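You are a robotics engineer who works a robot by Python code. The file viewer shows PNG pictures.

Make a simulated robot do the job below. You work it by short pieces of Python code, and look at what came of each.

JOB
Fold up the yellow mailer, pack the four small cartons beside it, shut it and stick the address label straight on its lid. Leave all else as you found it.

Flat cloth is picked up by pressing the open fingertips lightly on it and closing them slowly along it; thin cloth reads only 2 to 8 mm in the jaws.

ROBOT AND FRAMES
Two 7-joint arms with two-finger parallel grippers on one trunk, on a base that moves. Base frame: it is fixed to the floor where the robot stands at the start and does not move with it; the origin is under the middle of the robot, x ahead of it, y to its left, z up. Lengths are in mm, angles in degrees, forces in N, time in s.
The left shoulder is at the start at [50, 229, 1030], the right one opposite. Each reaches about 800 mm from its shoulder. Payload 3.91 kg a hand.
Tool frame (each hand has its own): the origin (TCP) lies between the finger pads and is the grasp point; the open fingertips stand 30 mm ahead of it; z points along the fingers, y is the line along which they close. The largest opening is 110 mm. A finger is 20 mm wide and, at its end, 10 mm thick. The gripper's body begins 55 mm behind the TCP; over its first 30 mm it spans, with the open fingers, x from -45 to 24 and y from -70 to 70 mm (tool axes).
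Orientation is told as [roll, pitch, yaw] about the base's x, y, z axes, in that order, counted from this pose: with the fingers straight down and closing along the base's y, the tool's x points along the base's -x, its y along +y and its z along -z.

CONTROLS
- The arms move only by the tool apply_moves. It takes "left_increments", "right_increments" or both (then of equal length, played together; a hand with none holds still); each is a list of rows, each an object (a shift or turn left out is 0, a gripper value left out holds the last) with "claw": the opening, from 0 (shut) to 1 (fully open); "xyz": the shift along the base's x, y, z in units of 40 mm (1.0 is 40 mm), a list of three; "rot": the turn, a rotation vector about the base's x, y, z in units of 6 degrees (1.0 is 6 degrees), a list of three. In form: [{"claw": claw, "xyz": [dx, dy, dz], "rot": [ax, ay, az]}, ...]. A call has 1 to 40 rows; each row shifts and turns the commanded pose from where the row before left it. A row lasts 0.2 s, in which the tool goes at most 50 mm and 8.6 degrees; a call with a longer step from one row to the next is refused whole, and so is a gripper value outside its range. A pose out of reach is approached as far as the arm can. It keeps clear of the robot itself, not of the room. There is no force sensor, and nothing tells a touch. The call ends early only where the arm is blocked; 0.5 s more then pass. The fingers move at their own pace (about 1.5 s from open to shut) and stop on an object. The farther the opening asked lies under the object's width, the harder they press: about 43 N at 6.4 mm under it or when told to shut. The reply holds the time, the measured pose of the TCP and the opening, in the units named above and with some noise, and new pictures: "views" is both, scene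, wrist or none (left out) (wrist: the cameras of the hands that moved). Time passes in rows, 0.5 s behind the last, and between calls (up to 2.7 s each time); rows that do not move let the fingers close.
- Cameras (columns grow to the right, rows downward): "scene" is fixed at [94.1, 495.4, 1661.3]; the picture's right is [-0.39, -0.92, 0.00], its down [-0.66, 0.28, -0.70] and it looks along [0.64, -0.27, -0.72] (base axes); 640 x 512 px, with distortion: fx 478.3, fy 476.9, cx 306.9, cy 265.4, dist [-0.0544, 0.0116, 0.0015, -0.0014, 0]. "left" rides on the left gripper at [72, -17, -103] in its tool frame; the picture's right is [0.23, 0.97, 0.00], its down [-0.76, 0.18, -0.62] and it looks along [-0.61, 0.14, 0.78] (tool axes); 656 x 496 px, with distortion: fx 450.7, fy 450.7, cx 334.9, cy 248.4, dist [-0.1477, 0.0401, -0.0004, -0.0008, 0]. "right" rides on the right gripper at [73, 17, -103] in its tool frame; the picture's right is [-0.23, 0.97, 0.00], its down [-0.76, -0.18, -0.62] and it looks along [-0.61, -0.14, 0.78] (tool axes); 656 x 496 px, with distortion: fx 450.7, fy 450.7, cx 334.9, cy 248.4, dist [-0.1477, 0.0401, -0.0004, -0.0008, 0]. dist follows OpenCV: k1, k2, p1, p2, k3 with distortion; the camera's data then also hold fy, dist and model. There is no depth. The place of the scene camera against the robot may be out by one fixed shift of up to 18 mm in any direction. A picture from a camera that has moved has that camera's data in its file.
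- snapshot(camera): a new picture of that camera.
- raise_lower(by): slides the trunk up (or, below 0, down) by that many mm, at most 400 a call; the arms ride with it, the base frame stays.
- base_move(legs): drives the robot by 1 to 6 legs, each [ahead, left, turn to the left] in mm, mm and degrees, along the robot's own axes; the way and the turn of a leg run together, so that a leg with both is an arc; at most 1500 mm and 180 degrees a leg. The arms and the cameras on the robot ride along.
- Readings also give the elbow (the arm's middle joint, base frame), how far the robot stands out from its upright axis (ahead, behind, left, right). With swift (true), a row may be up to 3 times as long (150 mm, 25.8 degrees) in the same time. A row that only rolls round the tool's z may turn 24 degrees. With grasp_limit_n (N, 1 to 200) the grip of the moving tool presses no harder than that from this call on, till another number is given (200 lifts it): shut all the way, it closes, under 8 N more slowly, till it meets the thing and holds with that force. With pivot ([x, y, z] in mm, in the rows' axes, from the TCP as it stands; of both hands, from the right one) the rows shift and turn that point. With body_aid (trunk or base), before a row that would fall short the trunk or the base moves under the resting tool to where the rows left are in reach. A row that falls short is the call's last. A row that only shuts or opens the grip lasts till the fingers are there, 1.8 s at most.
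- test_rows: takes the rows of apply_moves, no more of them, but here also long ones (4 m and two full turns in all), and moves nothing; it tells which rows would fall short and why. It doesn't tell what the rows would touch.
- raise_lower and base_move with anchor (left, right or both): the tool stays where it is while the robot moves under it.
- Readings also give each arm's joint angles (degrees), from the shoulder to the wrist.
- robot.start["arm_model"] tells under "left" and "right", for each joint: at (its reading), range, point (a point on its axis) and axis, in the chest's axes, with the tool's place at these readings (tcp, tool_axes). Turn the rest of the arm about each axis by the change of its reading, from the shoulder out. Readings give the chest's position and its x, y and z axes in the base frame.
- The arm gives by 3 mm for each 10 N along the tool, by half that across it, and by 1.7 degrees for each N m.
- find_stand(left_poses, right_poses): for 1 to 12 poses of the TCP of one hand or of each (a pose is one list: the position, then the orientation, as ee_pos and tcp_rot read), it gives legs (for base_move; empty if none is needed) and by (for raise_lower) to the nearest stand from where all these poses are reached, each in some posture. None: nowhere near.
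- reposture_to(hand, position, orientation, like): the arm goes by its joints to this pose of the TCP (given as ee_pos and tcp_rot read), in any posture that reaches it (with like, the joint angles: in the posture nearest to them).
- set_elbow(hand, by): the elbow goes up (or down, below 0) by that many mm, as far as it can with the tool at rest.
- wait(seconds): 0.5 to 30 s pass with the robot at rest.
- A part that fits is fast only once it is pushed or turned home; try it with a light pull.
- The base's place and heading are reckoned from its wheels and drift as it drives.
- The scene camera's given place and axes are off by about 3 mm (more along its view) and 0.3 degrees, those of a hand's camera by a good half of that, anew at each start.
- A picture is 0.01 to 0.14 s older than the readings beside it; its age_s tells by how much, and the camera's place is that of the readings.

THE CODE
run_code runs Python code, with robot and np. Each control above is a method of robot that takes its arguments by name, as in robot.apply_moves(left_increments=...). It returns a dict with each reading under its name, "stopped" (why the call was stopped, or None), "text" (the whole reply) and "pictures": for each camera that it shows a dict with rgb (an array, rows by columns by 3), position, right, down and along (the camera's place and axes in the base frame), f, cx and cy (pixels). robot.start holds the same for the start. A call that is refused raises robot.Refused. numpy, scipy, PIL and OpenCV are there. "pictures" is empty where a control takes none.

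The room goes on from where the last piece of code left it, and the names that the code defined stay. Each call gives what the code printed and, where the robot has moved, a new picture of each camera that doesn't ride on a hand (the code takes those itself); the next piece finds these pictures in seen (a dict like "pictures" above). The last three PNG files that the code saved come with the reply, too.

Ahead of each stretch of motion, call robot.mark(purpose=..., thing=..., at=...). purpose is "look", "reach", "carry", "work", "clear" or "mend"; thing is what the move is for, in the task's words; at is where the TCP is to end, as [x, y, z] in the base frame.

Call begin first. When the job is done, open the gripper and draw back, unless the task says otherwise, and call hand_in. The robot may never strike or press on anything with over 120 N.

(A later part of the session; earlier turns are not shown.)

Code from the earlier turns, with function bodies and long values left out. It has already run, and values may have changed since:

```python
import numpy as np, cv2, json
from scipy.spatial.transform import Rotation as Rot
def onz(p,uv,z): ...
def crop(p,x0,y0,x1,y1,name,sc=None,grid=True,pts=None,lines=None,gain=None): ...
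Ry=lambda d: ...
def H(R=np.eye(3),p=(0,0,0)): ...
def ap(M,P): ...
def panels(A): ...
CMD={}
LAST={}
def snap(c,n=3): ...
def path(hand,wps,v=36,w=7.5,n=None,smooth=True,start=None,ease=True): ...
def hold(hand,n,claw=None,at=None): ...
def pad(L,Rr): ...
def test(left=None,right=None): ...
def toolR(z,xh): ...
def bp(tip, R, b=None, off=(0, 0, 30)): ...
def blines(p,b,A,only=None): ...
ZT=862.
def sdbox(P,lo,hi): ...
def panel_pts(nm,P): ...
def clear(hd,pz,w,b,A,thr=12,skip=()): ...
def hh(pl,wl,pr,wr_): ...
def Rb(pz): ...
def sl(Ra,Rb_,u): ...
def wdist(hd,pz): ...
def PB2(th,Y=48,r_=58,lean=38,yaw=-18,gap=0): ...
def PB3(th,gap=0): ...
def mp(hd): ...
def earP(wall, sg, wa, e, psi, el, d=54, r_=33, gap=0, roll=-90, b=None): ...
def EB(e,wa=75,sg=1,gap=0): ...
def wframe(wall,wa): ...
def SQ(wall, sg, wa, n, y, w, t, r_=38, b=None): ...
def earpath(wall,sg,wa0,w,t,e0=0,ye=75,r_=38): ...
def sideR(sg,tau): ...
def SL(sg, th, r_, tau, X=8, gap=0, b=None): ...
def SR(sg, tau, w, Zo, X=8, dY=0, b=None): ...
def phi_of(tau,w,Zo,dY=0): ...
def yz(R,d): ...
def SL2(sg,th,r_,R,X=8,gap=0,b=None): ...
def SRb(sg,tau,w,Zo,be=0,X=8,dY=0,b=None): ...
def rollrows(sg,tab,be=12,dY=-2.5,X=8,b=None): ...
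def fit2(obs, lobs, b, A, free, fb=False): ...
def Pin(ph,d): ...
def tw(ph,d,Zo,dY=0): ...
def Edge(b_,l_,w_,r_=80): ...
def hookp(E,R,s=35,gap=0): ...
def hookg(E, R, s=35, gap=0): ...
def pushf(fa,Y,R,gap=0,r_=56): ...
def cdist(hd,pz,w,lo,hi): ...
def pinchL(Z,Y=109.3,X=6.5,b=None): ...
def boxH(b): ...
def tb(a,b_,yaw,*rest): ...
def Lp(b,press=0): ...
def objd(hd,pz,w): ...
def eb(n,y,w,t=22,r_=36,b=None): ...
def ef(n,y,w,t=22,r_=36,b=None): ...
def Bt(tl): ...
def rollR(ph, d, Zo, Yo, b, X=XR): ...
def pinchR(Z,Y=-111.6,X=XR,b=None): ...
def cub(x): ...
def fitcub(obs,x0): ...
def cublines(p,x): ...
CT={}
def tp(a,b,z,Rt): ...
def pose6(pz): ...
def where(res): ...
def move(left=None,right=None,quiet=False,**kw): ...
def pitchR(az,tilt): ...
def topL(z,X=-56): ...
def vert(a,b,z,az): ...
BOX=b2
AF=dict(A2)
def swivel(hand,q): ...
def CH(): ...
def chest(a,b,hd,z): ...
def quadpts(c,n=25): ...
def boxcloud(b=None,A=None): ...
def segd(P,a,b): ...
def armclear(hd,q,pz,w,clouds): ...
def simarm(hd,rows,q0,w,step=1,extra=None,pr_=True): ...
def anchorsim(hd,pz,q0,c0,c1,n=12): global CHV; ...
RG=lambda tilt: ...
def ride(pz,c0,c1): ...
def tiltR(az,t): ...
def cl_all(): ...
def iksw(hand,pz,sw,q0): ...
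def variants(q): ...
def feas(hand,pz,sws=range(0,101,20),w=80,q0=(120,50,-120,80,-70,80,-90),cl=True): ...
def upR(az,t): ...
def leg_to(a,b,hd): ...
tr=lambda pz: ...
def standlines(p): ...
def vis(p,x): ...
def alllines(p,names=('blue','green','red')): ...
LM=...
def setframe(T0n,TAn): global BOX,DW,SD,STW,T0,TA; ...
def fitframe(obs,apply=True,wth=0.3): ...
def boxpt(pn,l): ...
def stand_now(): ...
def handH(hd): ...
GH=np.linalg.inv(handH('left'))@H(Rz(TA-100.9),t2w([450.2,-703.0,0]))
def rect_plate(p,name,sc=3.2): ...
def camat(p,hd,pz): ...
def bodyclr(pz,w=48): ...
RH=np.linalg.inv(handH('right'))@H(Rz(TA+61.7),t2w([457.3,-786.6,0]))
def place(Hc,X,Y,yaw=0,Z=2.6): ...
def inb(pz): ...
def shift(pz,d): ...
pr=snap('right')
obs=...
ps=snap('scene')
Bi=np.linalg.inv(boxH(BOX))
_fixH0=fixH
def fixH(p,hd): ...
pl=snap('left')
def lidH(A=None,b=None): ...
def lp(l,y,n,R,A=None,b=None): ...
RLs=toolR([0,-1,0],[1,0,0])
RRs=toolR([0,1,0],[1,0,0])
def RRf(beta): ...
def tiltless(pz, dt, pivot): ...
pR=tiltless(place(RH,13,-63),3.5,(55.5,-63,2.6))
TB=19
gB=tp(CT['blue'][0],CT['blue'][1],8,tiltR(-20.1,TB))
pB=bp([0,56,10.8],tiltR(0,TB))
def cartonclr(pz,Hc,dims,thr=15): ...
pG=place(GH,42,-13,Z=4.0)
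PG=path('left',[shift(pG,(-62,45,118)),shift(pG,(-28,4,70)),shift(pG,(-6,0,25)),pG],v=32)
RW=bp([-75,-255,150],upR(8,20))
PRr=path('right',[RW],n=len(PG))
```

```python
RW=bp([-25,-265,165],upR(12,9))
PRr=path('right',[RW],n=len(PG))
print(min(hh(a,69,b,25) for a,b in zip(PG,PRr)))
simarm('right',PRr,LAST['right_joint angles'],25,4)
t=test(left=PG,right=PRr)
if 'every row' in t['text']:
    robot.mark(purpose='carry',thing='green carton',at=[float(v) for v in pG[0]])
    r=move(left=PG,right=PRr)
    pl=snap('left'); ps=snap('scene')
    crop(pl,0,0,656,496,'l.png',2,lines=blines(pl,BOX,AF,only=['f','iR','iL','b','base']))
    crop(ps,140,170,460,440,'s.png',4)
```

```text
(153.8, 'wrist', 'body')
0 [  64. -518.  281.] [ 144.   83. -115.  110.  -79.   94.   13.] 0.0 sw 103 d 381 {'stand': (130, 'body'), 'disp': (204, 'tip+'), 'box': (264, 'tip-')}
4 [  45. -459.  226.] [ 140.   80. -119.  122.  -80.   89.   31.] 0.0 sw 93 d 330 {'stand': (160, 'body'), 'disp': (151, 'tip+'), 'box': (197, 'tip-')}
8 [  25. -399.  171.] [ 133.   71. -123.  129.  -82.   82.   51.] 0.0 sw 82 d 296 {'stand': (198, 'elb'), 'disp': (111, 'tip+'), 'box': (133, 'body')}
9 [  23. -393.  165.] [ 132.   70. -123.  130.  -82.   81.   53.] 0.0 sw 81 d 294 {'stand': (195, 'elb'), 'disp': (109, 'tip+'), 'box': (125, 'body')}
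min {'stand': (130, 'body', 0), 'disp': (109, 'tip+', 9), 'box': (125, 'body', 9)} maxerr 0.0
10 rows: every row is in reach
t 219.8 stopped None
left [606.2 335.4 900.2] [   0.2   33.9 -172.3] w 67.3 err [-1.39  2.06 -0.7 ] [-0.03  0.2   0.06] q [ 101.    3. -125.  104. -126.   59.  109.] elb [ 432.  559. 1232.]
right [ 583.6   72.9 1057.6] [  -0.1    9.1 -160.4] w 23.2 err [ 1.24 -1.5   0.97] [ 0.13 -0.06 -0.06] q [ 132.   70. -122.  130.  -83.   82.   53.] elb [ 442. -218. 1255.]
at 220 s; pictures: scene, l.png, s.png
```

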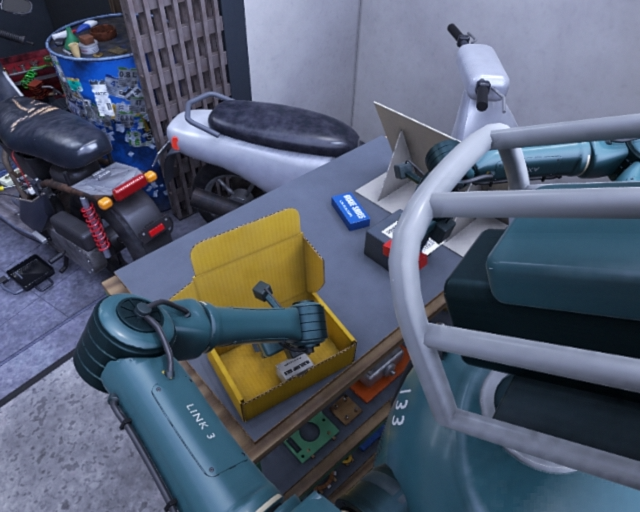

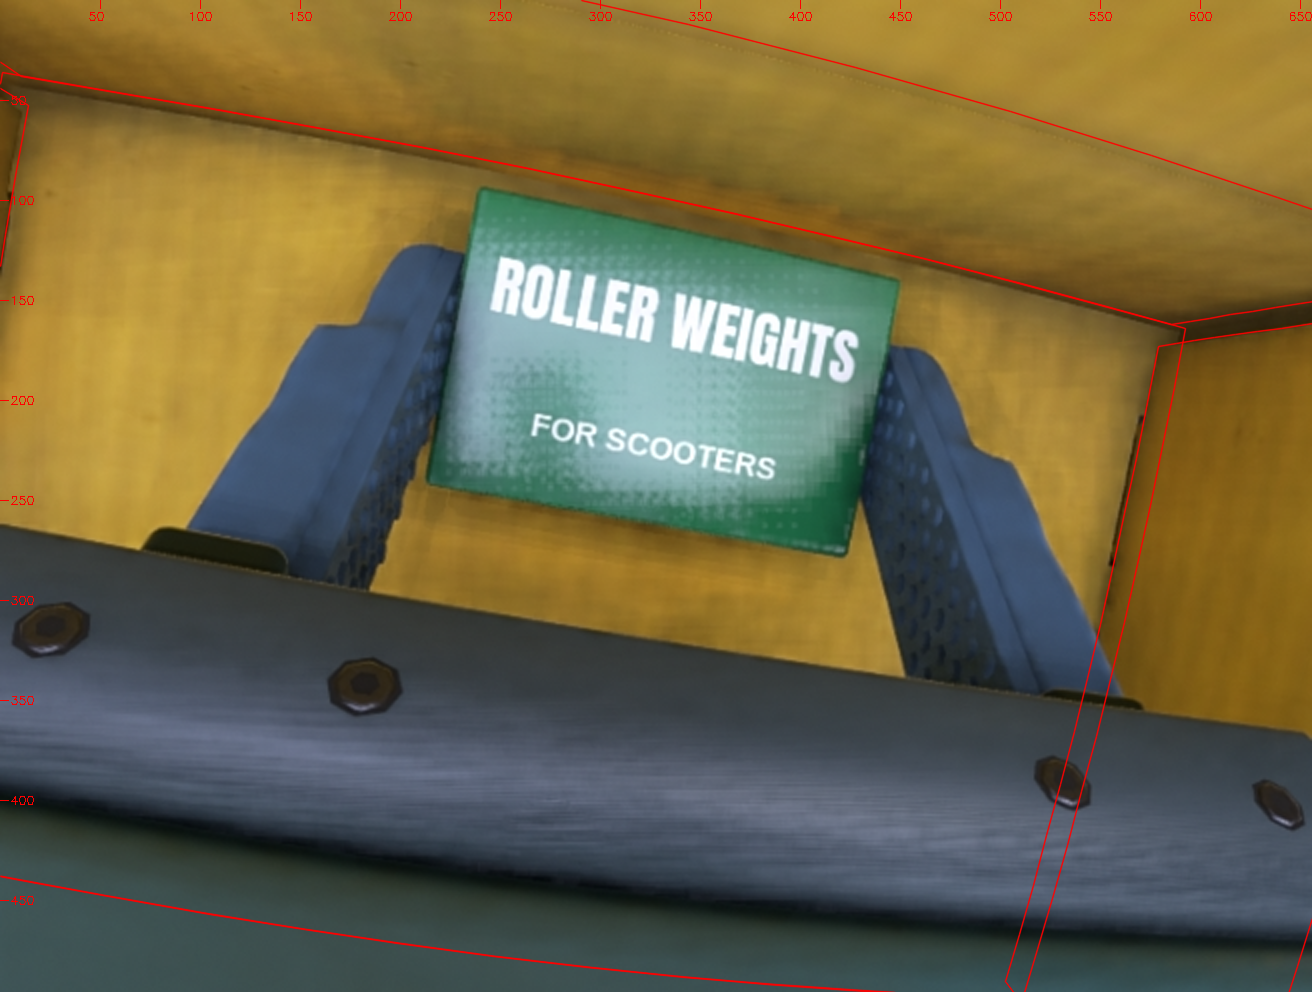

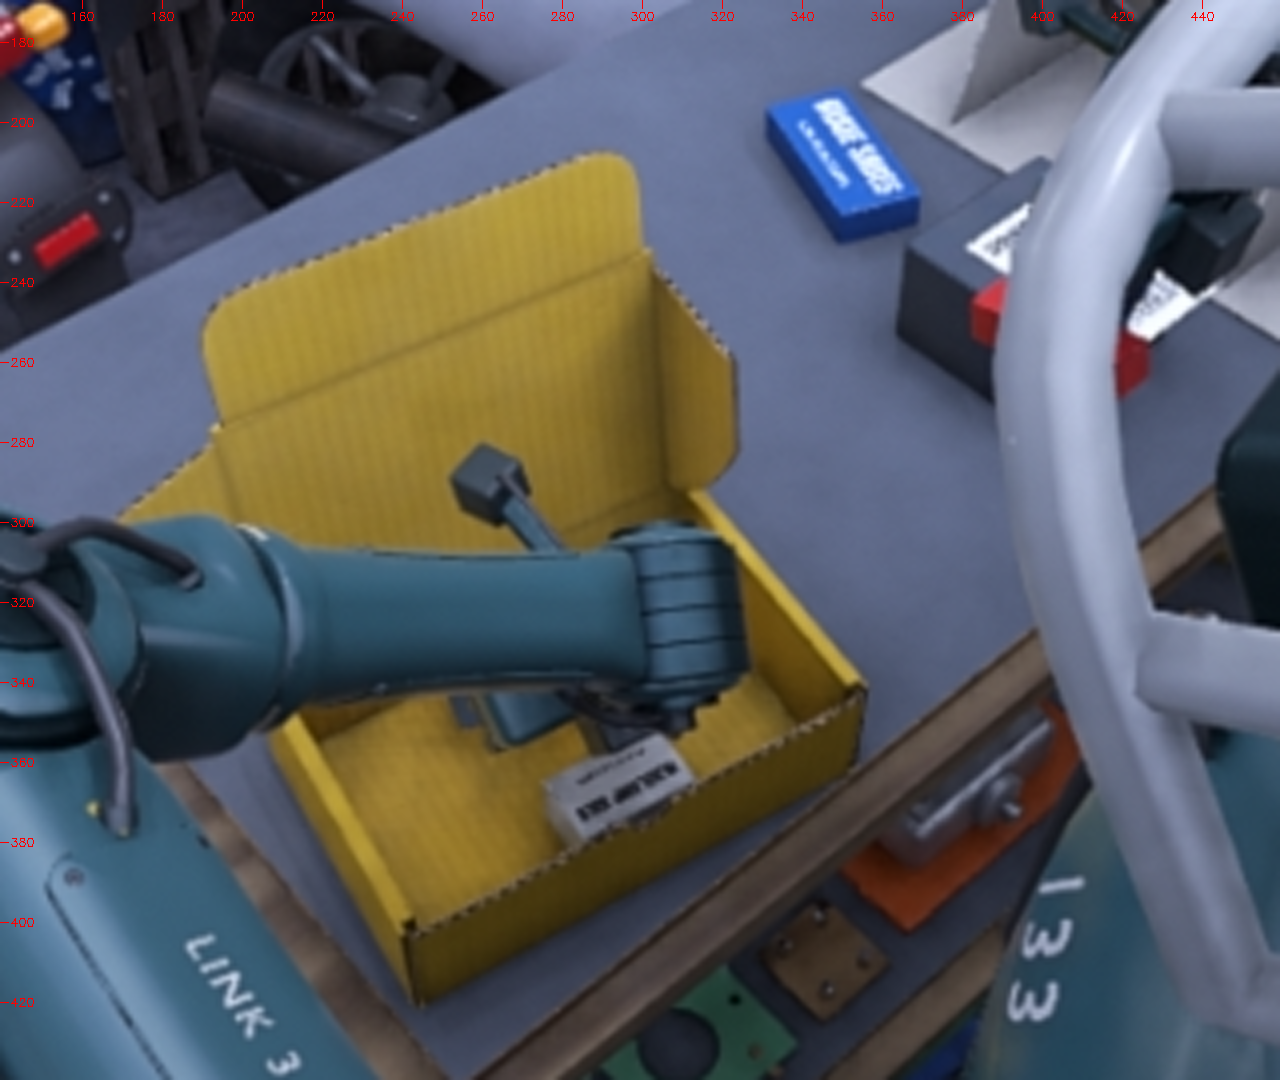

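```python
RLd=toolR([0,-1,0],[-1,0,0])
LW=lp(95,190,0,RLd)
pG0=CMD['left']
o1=[pG0[0]-60*pG0[1][:,2]+[0,0,15],pG0[1]]
XL=path('left',[o1,bp([-25,40,122],upR(0,30)),bp([-25,170,150],sl(upR(0,34),panels(AF)['lid'][0][:3,:3]@RLd,0.45)),bp([45,215,162],sl(upR(0,34),panels(AF)['lid'][0][:3,:3]@RLd,0.8)),LW],v=38,w=8)
XL[7][2]=34
pR=tiltless(place(RH,13,-64,Z=3.6),3.5,(55.5,-64,2.6))
XR=path('right',[bp([-42,-185,125],upR(4,8)),bp([-44,-90,118],upR(0,10)),shift(pR,(-22,0,62)),shift(pR,(-6,0,22)),pR],v=30)
XR=hold('right',5)+XR
L_,R_,n=pad(XL,XR)
for a,b in zip(L_,R_): print(inb(a).round(),clear('left',a,80,BOX,AF,16)[:1],'|',inb(b).round(),clear('right',b,24,BOX,AF,16)[:2],cartonclr(b,RH,(85,24,22)),hh(a,80,b,24)[0])
simarm('left',XL,LAST['left_joint angles'],69,4); simarm('right',XR,LAST['right_joint angles'],25,4)
t=test(left=XL,right=XR)
```

```text
[ 39. -14.  33.] [] | [ -25. -265.  165.] [] [] 151.6
[ 21. -14.  67.] [] | [ -25. -265.  165.] [] [] 141.7
[-1. -3. 95.] [] | [ -25. -265.  165.] [] [] 146.5
[-20.  23. 114.] [] | [ -25. -265.  165.] [] [] 172.4
[-25.  50. 125.] [] | [ -25. -265.  165.] [] [] 200.2
[-26.  69. 130.] [] | [ -29. -253.  156.] [] [] 212.2
[-26.  88. 134.] [] | [ -35. -230.  141.] [] [] 207.4
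[-26. 106. 138.] [] | [ -39. -205.  130.] [] [] 202.3
[-26. 123. 142.] [] | [ -43. -178.  124.] [] [] 196.6
[-26. 139. 145.] [] | [ -44. -150.  122.] [] [] 189.0
[-26. 153. 147.] [] | [ -45. -122.  121.] [] [] 177.5
[-25. 166. 149.] [] | [-45. -94. 119.] [] [] 165.0
[-24. 177. 151.] [] | [-35. -74. 103.] [] [] 157.1
[-17. 187. 153.] [] | [-22. -65.  80.] [] [] 163.0
[ -6. 198. 154.] [] | [-11. -64.  54.] [(9.8, 'cam', 'wR')] [] 179.7
[  7. 206. 156.] [] | [ -2. -64.  27.] [(7.7, 'cam', 'wR'), (15.8, 'fin+', 'iR')] [] 197.2
[ 21. 213. 158.] [] | [  2. -64.  15.] [(7.5, 'cam', 'wR'), (9.2, 'tip+', 'base')] [] 213.2
[ 35. 216. 160.] [] | [  2. -64.  15.] [(7.5, 'cam', 'wR'), (9.2, 'tip+', 'base')] [] 225.4
[ 47. 214. 162.] [] | [  2. -64.  15.] [(7.5, 'cam', 'wR'), (9.2, 'tip+', 'base')] [] 225.2
[ 59. 210. 164.] [] | [  2. -64.  15.] [(7.5, 'cam', 'wR'), (9.2, 'tip+', 'base')] [] 221.1
[ 70. 204. 164.] [] | [  2. -64.  15.] [(7.5, 'cam', 'wR'), (9.2, 'tip+', 'base')] [] 215.2
[ 82. 195. 165.] [] | [  2. -64.  15.] [(7.5, 'cam', 'wR'), (9.2, 'tip+', 'base')] [] 206.8
[ 87. 190. 165.] [] | [  2. -64.  15.] [(7.5, 'cam', 'wR'), (9.2, 'tip+', 'base')] [] 201.9
0 [ 128. -156.   33.] [ 104.    3. -123.  106. -124.   61.  109.] 0.0 sw -58 d 400 {'stand': (427, 'tip+'), 'disp': (261, 'body'), 'box': (27, 'tip-')}
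4 [ 76. -82. 125.] [ 117.   22. -117.  125. -107.   63.  102.] 0.0 sw -60 d 316 {'stand': (516, 'tip+'), 'disp': (345, 'tip+'), 'box': (53, 'tip-')}
8 [ 88. -10. 142.] [ 113.   46. -112.  117.  -77.   60.   78.] 0.0 sw -74 d 353 {'stand': (594, 'tip+'), 'disp': (422, 'tip+'), 'box': (69, 'tip-')}
12 [ 99.  42. 151.] [ 104.   56. -107.  101.  -49.   68.   65.] 0.0 sw -80 d 420 {'stand': (656, 'tip+'), 'disp': (484, 'tip+'), 'box': (71, 'fin+')}
16 [150.  70. 158.] [  92.   50. -103.   72.  -25.   83.   61.] 0.0 sw -79 d 517 {'stand': (695, 'tip+'), 'disp': (524, 'tip+'), 'box': (42, 'tip+')}
20 [197.  53. 164.] [ 81.  41. -99.  51.  -4.  90.  73.] 0.0 sw -78 d 567 {'stand': (688, 'tip+'), 'disp': (520, 'tip+'), 'box': (38, 'tip+')}
22 [211.  37. 165.] [ 77.  39. -98.  49.   3.  88.  78.] 0.0 sw -79 d 571 {'stand': (673, 'tip+'), 'disp': (506, 'tip+'), 'box': (42, 'tip+')}
min {'stand': (427, 'tip+', 0), 'disp': (261, 'body', 0), 'box': (27, 'tip-', 0)} maxerr 0.0
0 [  23. -393.  165.] [ 131.   70. -123.  130.  -83.   82.   53.] 0.0 sw 81 d 292 {'stand': (196, 'elb'), 'disp': (109, 'tip+'), 'box': (125, 'body')}
4 [  23. -393.  165.] [ 131.   70. -123.  130.  -83.   82.   53.] 0.0 sw 81 d 292 {'stand': (196, 'elb'), 'disp': (109, 'tip+'), 'box': (125, 'body')}
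8 [  21. -304.  124.] [ 122.   50. -121.  132.  -87.   72.   82.] 0.0 sw 69 d 285 {'stand': (175, 'elb'), 'disp': (152, 'tip+'), 'box': (67, 'tip-')}
12 [  46. -203.  103.] [ 116.   27. -118.  124.  -93.   68.  104.] 0.0 sw 62 d 321 {'stand': (219, 'elb'), 'disp': (238, 'body'), 'box': (36, 'tip+')}
16 [  83. -199.   15.] [ 105.   21. -126.  116. -111.   62.  110.] 0.0 sw 60 d 356 {'stand': (206, 'elb'), 'disp': (212, 'body'), 'box': (8, 'cam')}
min {'stand': (175, 'elb', 7), 'disp': (109, 'tip+', 0), 'box': (8, 'cam', 16)} maxerr 0.0
23 rows: every row is in reach
at 220 s; pictures: scene
```

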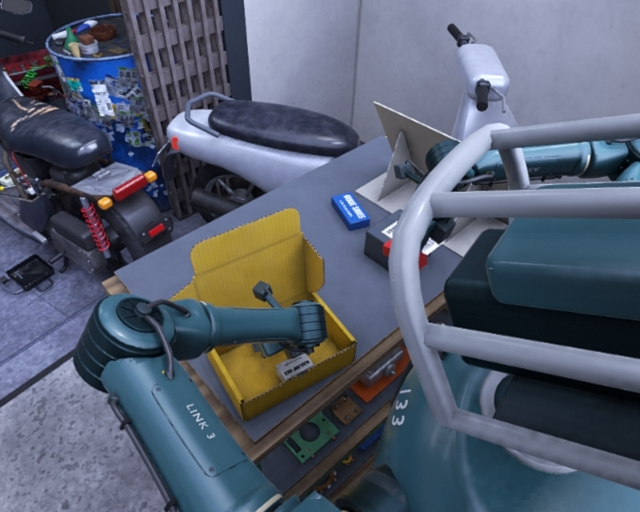

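```python
robot.mark(purpose='clear',thing='green carton',at=[float(v) for v in LW[0]])
rel=hold('left',1,80)
XR=path('right',[bp([-42,-185,125],upR(4,8)),bp([-44,-90,118],upR(0,10)),shift(pR,(-24,0,66)),shift(pR,(-11,0,36))],n=14)
r=move(left=rel+XL[:5],quiet=True)
robot.mark(purpose='carry',thing='red carton',at=[float(v) for v in pR[0]])
r=move(left=XL[5:],right=XR)
pl=snap('left'); pr=snap('right'); ps=snap('scene')
crop(pr,0,0,656,496,'r.png',2,lines=blines(pr,BOX,AF,only=['f','iR','iL','b','base','wR']))
crop(pl,0,0,656,496,'l.png',2,lines=blines(pl,BOX,AF,only=['oL','lid','wL','tk','b']))
crop(ps,100,150,420,440,'s.png',4)
```

```text
t 226.3 stopped None
left [ 632.7  572.5 1028.2] [-89.8 -83.    7.4] w 33.8 err [-0.25  0.91  1.58] [-0.    0.2  -0.08] q [  78.   39. -100.   49.    5.   88.   78.] elb [ 325.  712. 1125.]
right [566.4 275.6 941.1] [  -0.1   18.4 -171.8] w 23.2 err [ 0.44 -0.06 -0.55] [0.07 0.11 0.32] q [ 111.   21. -124.  120. -104.   63.  109.] elb [ 566.   14. 1277.]
at 226 s; pictures: scene, r.png, l.png, s.png
```

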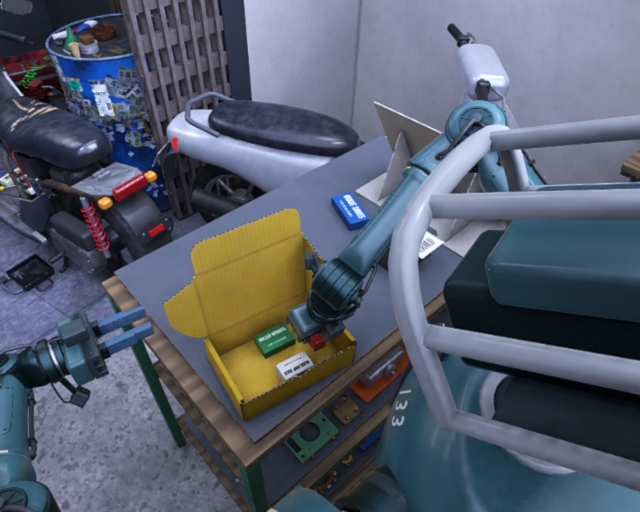

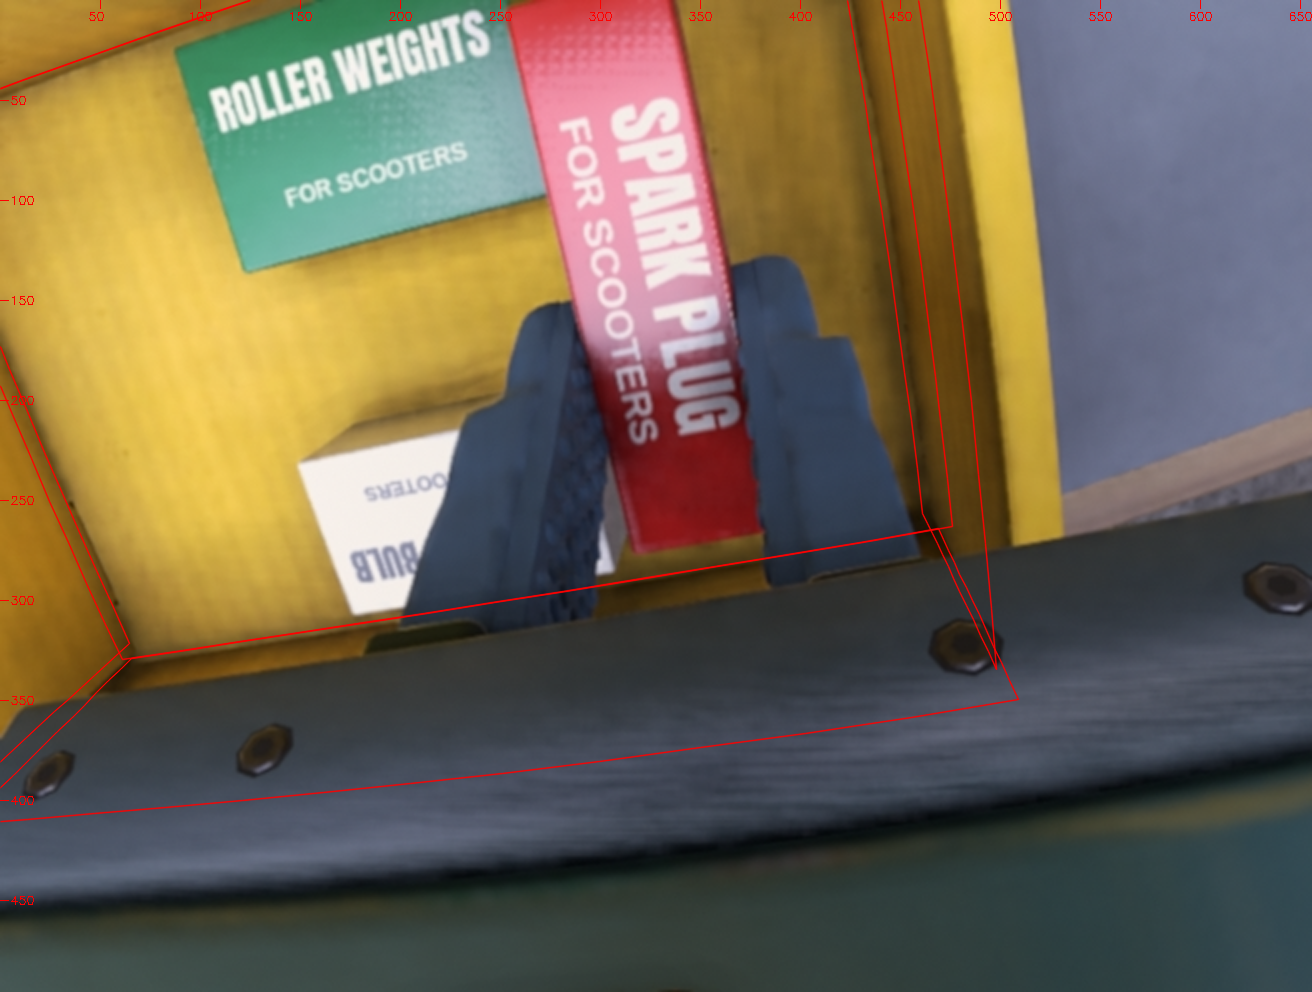

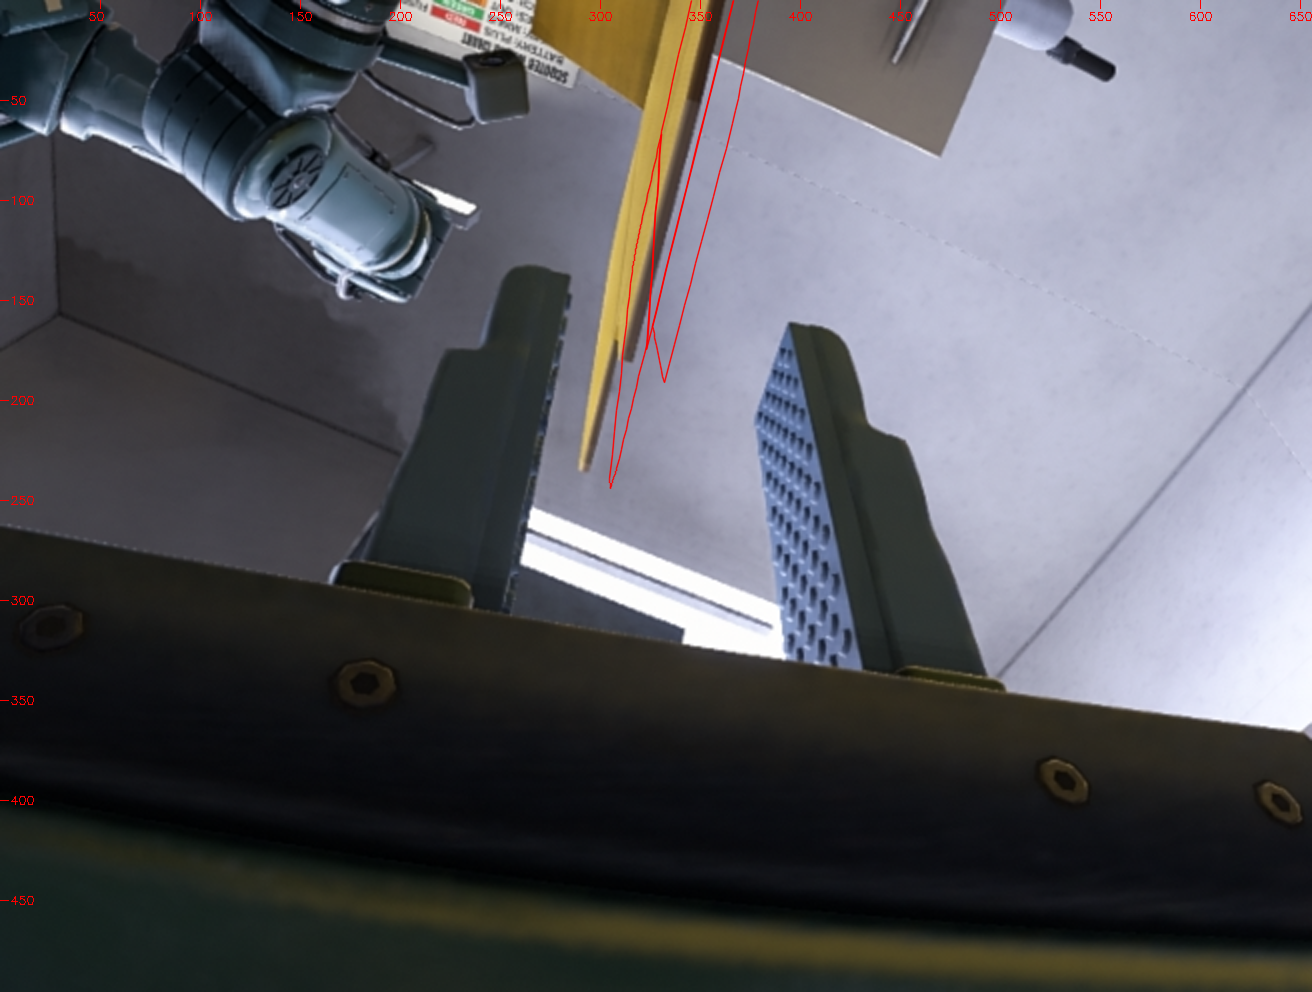

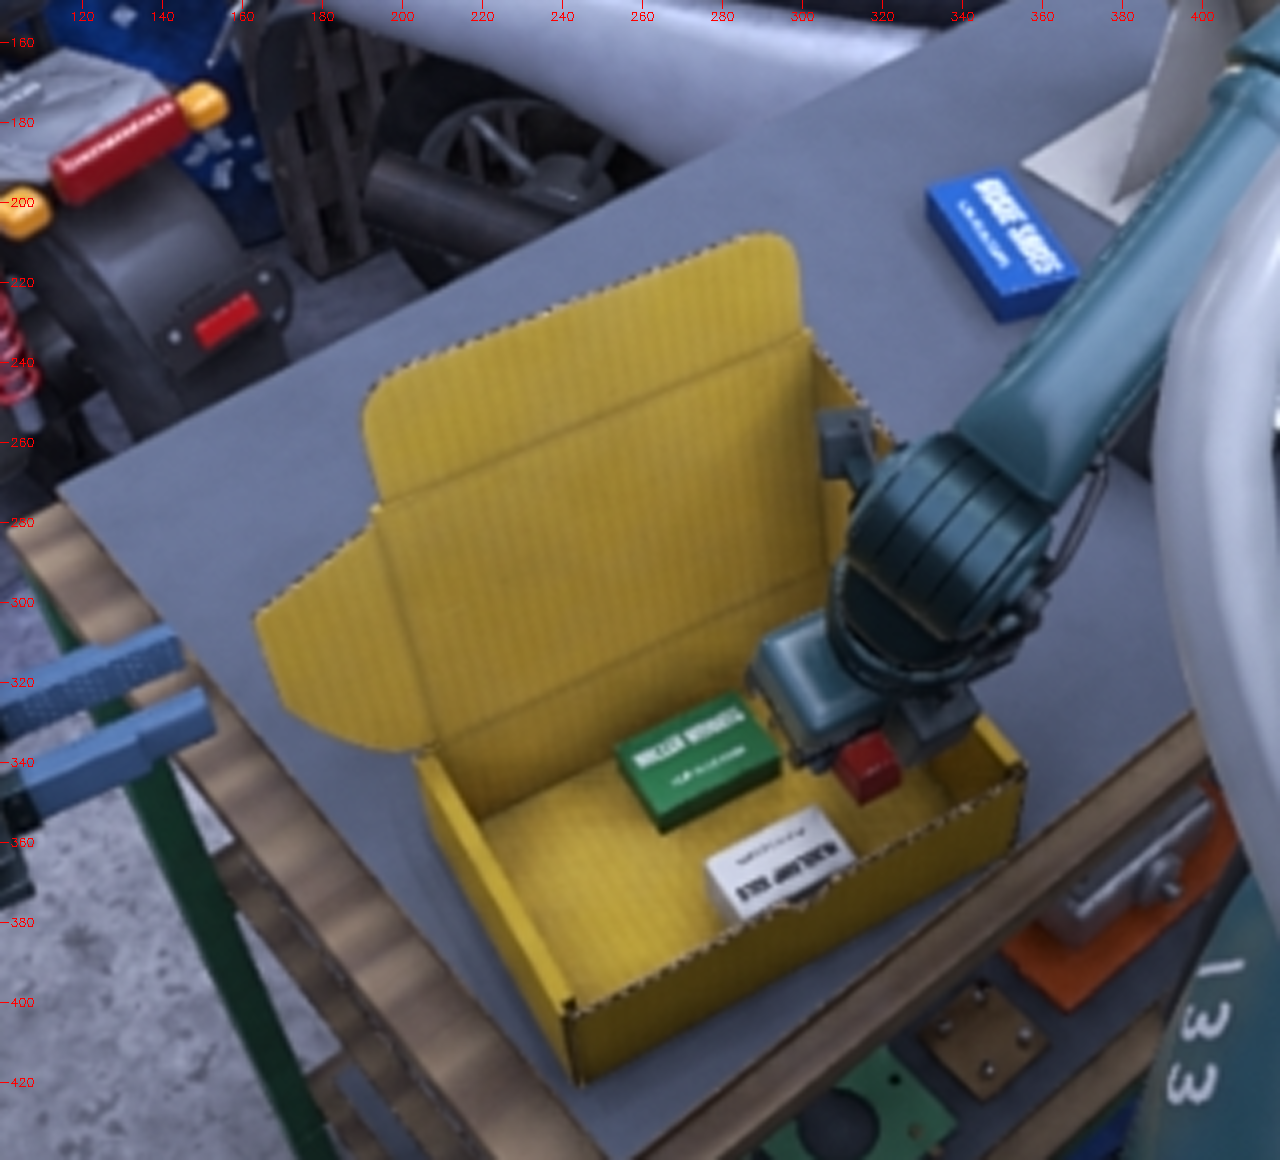

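```python
print('green',[ap(Bi,onz(pr,uv,ZT+2.6+18.5).ravel()).round(1).tolist() for uv in [(122.5,135.5),(87.5,24),(272,97)]])
print('white',[ap(Bi,onz(pr,uv,ZT+30).ravel()).round(1).tolist() for uv in [(149,231.5),(177,307),(306,286)]])
print('right wall foot',[ap(Bi,onz(pr,uv,ZT+2.6).ravel()).round(1).tolist() for uv in [(423,20),(452,225)]],'left',[ap(Bi,onz(pr,uv,ZT+2.6).ravel()).round(1).tolist() for uv in [(36,252),(58,301)]])
print('right wall top',[ap(Bi,onz(pr,uv,ZT+70.5).ravel()).round(1).tolist() for uv in [(473,0),(507,272),(505,0),(532,268)]])
Mr=Bi@handH('right')@RH; print('red',[ap(Mr,x).round(1).tolist() for x in [(42.5,12,0),(-42.5,12,0)]])
```

```text
green [[18.5, 23.9, 21.1], [64.6, 23.8, 21.1], [18.6, -42.7, 21.1]]
white [[-22.4, 21.5, 30.0], [-59.1, 21.3, 30.0], [-59.0, -39.2, 30.0]]
right wall foot [[36.0, -107.1, 2.6], [-53.1, -106.3, 2.6]] left [[-26.9, 107.3, 2.6], [-56.6, 107.2, 2.6]]
right wall top [[32.0, -112.0, 70.5], [-47.9, -112.9, 70.5], [30.5, -120.4, 70.5], [-48.1, -120.9, 70.5]]
red [[44.9, -51.7, 39.0], [-40.0, -52.2, 44.3]]
at 226 s; pictures: none, as the robot has not moved
```

```python
pR=tiltless(place(RH,13,-63,Z=2.2),3.0,(55.5,-63,2.6))
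print(inb(pR).round(1),clear('right',pR,34,BOX,AF,12))
DN=path('right',[pR],v=18)
TB=18
gB=tp(CT['blue'][0]+2,CT['blue'][1]-0.7,10,upR(-20.1,TB))
PRE=[gB[0]-62*gB[1][:,2],gB[1]]
OUT=path('right',[shift(pR,(-11,0,36)),shift(pR,(-26,-2,72)),bp([-44,-95,116],upR(0,10)),bp([-42,-185,120],upR(0,8)),tp(130,-410,125,upR(-15,10)),PRE],start=pR,v=38)
OUT[7][2]=76
for q in OUT: print(inb(q).round(),clear('right',q,36,BOX,AF,20)[:2])
simarm('right',DN+OUT+path('right',[gB],start=PRE),LAST['right_joint angles'],60,4)
t=test(right=DN+OUT+path('right',[gB],start=PRE))
```

```text
[  1.4 -63.3  13.3] [(7.3, 'tip+', 'base'), (7.3, 'tip-', 'base'), (8.4, 'body', 'oR'), (8.5, 'body', 'iR'), (8.5, 'body', 'sR'), (8.5, 'cam', 'wR'), (9.7, 'tip+', 'TABLE'), (9.8, 'tip-', 'TABLE'), (10.9, 'body', 'efR'), (11.8, 'fin+', 'iR'), (11.8, 'fin+', 'sR')]
[ -4. -63.  33.] [(9.2, 'cam', 'wR'), (11.0, 'fin+', 'iR')]
[-17. -64.  67.] [(15.5, 'tip+', 'iR'), (15.5, 'tip+', 'sR')]
[-32. -72.  99.] []
[-45. -99. 116.] []
[ -46. -136.  118.] []
[ -44. -173.  119.] []
[ -28. -204.  121.] []
[   3. -225.  123.] []
[  36. -241.  124.] []
[  70. -257.  125.] []
[ 102. -275.  124.] []
[ 135. -293.  120.] []
[ 167. -310.  112.] []
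[ 199. -326.  102.] []
[ 231. -342.   90.] []
[ 262. -357.   76.] []
[ 276. -363.   69.] []
0 [  75. -198.   44.] [ 110.   21. -125.  119. -106.   62.  110.] 0.0 sw 59 d 342 {'stand': (219, 'elb'), 'disp': (220, 'body'), 'box': (6, 'fin+')}
4 [  78. -197.   33.] [ 109.   20. -126.  118. -108.   62.  111.] 0.0 sw 59 d 347 {'stand': (218, 'elb'), 'disp': (217, 'body'), 'box': (7, 'fin+')}
8 [  24. -262.  118.] [ 121.   40. -120.  130.  -87.   69.   93.] 0.0 sw 65 d 295 {'stand': (189, 'elb'), 'disp': (173, 'tip+'), 'box': (48, 'tip-')}
12 [  88. -379.  124.] [ 123.   57. -125.  118.  -87.   73.   69.] 0.0 sw 71 d 347 {'stand': (168, 'elb'), 'disp': (71, 'tip+'), 'box': (72, 'body')}
16 [ 205. -470.  112.] [ 115.   52. -125.   89.  -85.   67.   50.] 0.0 sw 69 d 463 {'stand': (147, 'elb'), 'disp': (36, 'tip+'), 'box': (136, 'body')}
20 [ 304. -540.   69.] [  99.   41. -121.   54.  -79.   59.   31.] 0.0 sw 64 d 562 {'stand': (81, 'tip+'), 'disp': (65, 'body'), 'box': (213, 'body')}
22 [ 322. -547.   10.] [  89.   34. -118.   39.  -75.   55.   24.] 0.0 sw 62 d 588 {'stand': (41, 'tip+'), 'disp': (35, 'body'), 'box': (219, 'fore')}
min {'stand': (41, 'tip+', 22), 'disp': (28, 'tip+', 17), 'box': (6, 'fin+', 0)} maxerr 0.0
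23 rows: every row is in reach
at 226 s; pictures: scene
```

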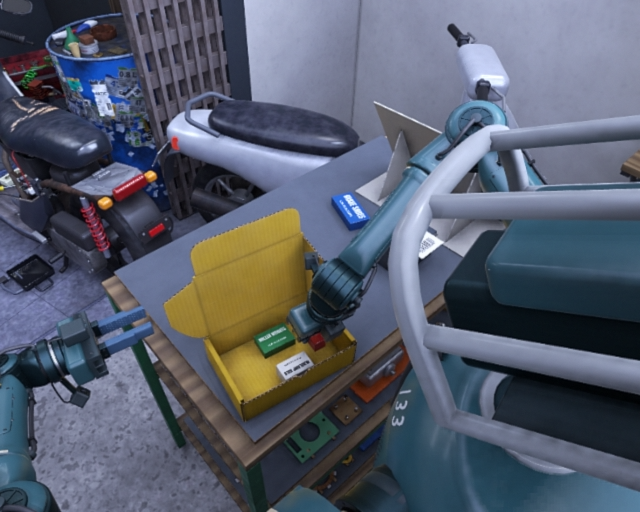

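```python
r=move(right=DN+hold('right',1,34,at=pR))
prR=snap('right')
crop(prR,0,0,656,496,'r0.png',2,lines=blines(prR,BOX,AF,only=['f','iR','oR','b','base','wR']))
robot.mark(purpose='reach',thing='blue carton',at=[float(v) for v in gB[0]])
r=move(right=OUT)
pr=snap('right'); ps=snap('scene')
crop(pr,0,0,656,496,'r.png',2,lines=alllines(pr,['blue']))
crop(ps,140,170,460,440,'s.png',4)
```

```text
t 228.0 stopped None
left [ 632.5  572.6 1028.1] [-89.6 -83.1   7.3] w 33.8 err [-0.45  1.01  1.48] [0.03 0.1  0.02] q [  78.   39. -100.   49.    5.   88.   78.] elb [ 326.  709. 1124.]
right [576.1 278.2 903.5] [   0.2   18.8 -171.9] w 34.1 err [-0.2   0.14 -0.2 ] [-0.23  0.17  0.12] q [ 106.   20. -126.  116. -110.   61.  110.] elb [ 570.   26. 1250.]
t 231.9 stopped None
left [ 632.5  572.7 1028.2] [-89.6 -83.1   7.2] w 33.8 err [-0.45  1.11  1.58] [ 0.03  0.1  -0.08] q [  78.   39. -100.   49.    5.   88.   78.] elb [ 327.  710. 1126.]
right [890.3  19.4 959.9] [ -0.1  17.7 177.3] w 76.0 err [ 1.26 -0.25  0.4 ] [ 0.11  0.3  -0.  ] q [  98.   41. -118.   52.  -80.   61.   31.] elb [ 558.  -82. 1204.]
at 232 s; pictures: scene, r0.png, r.png, s.png
```

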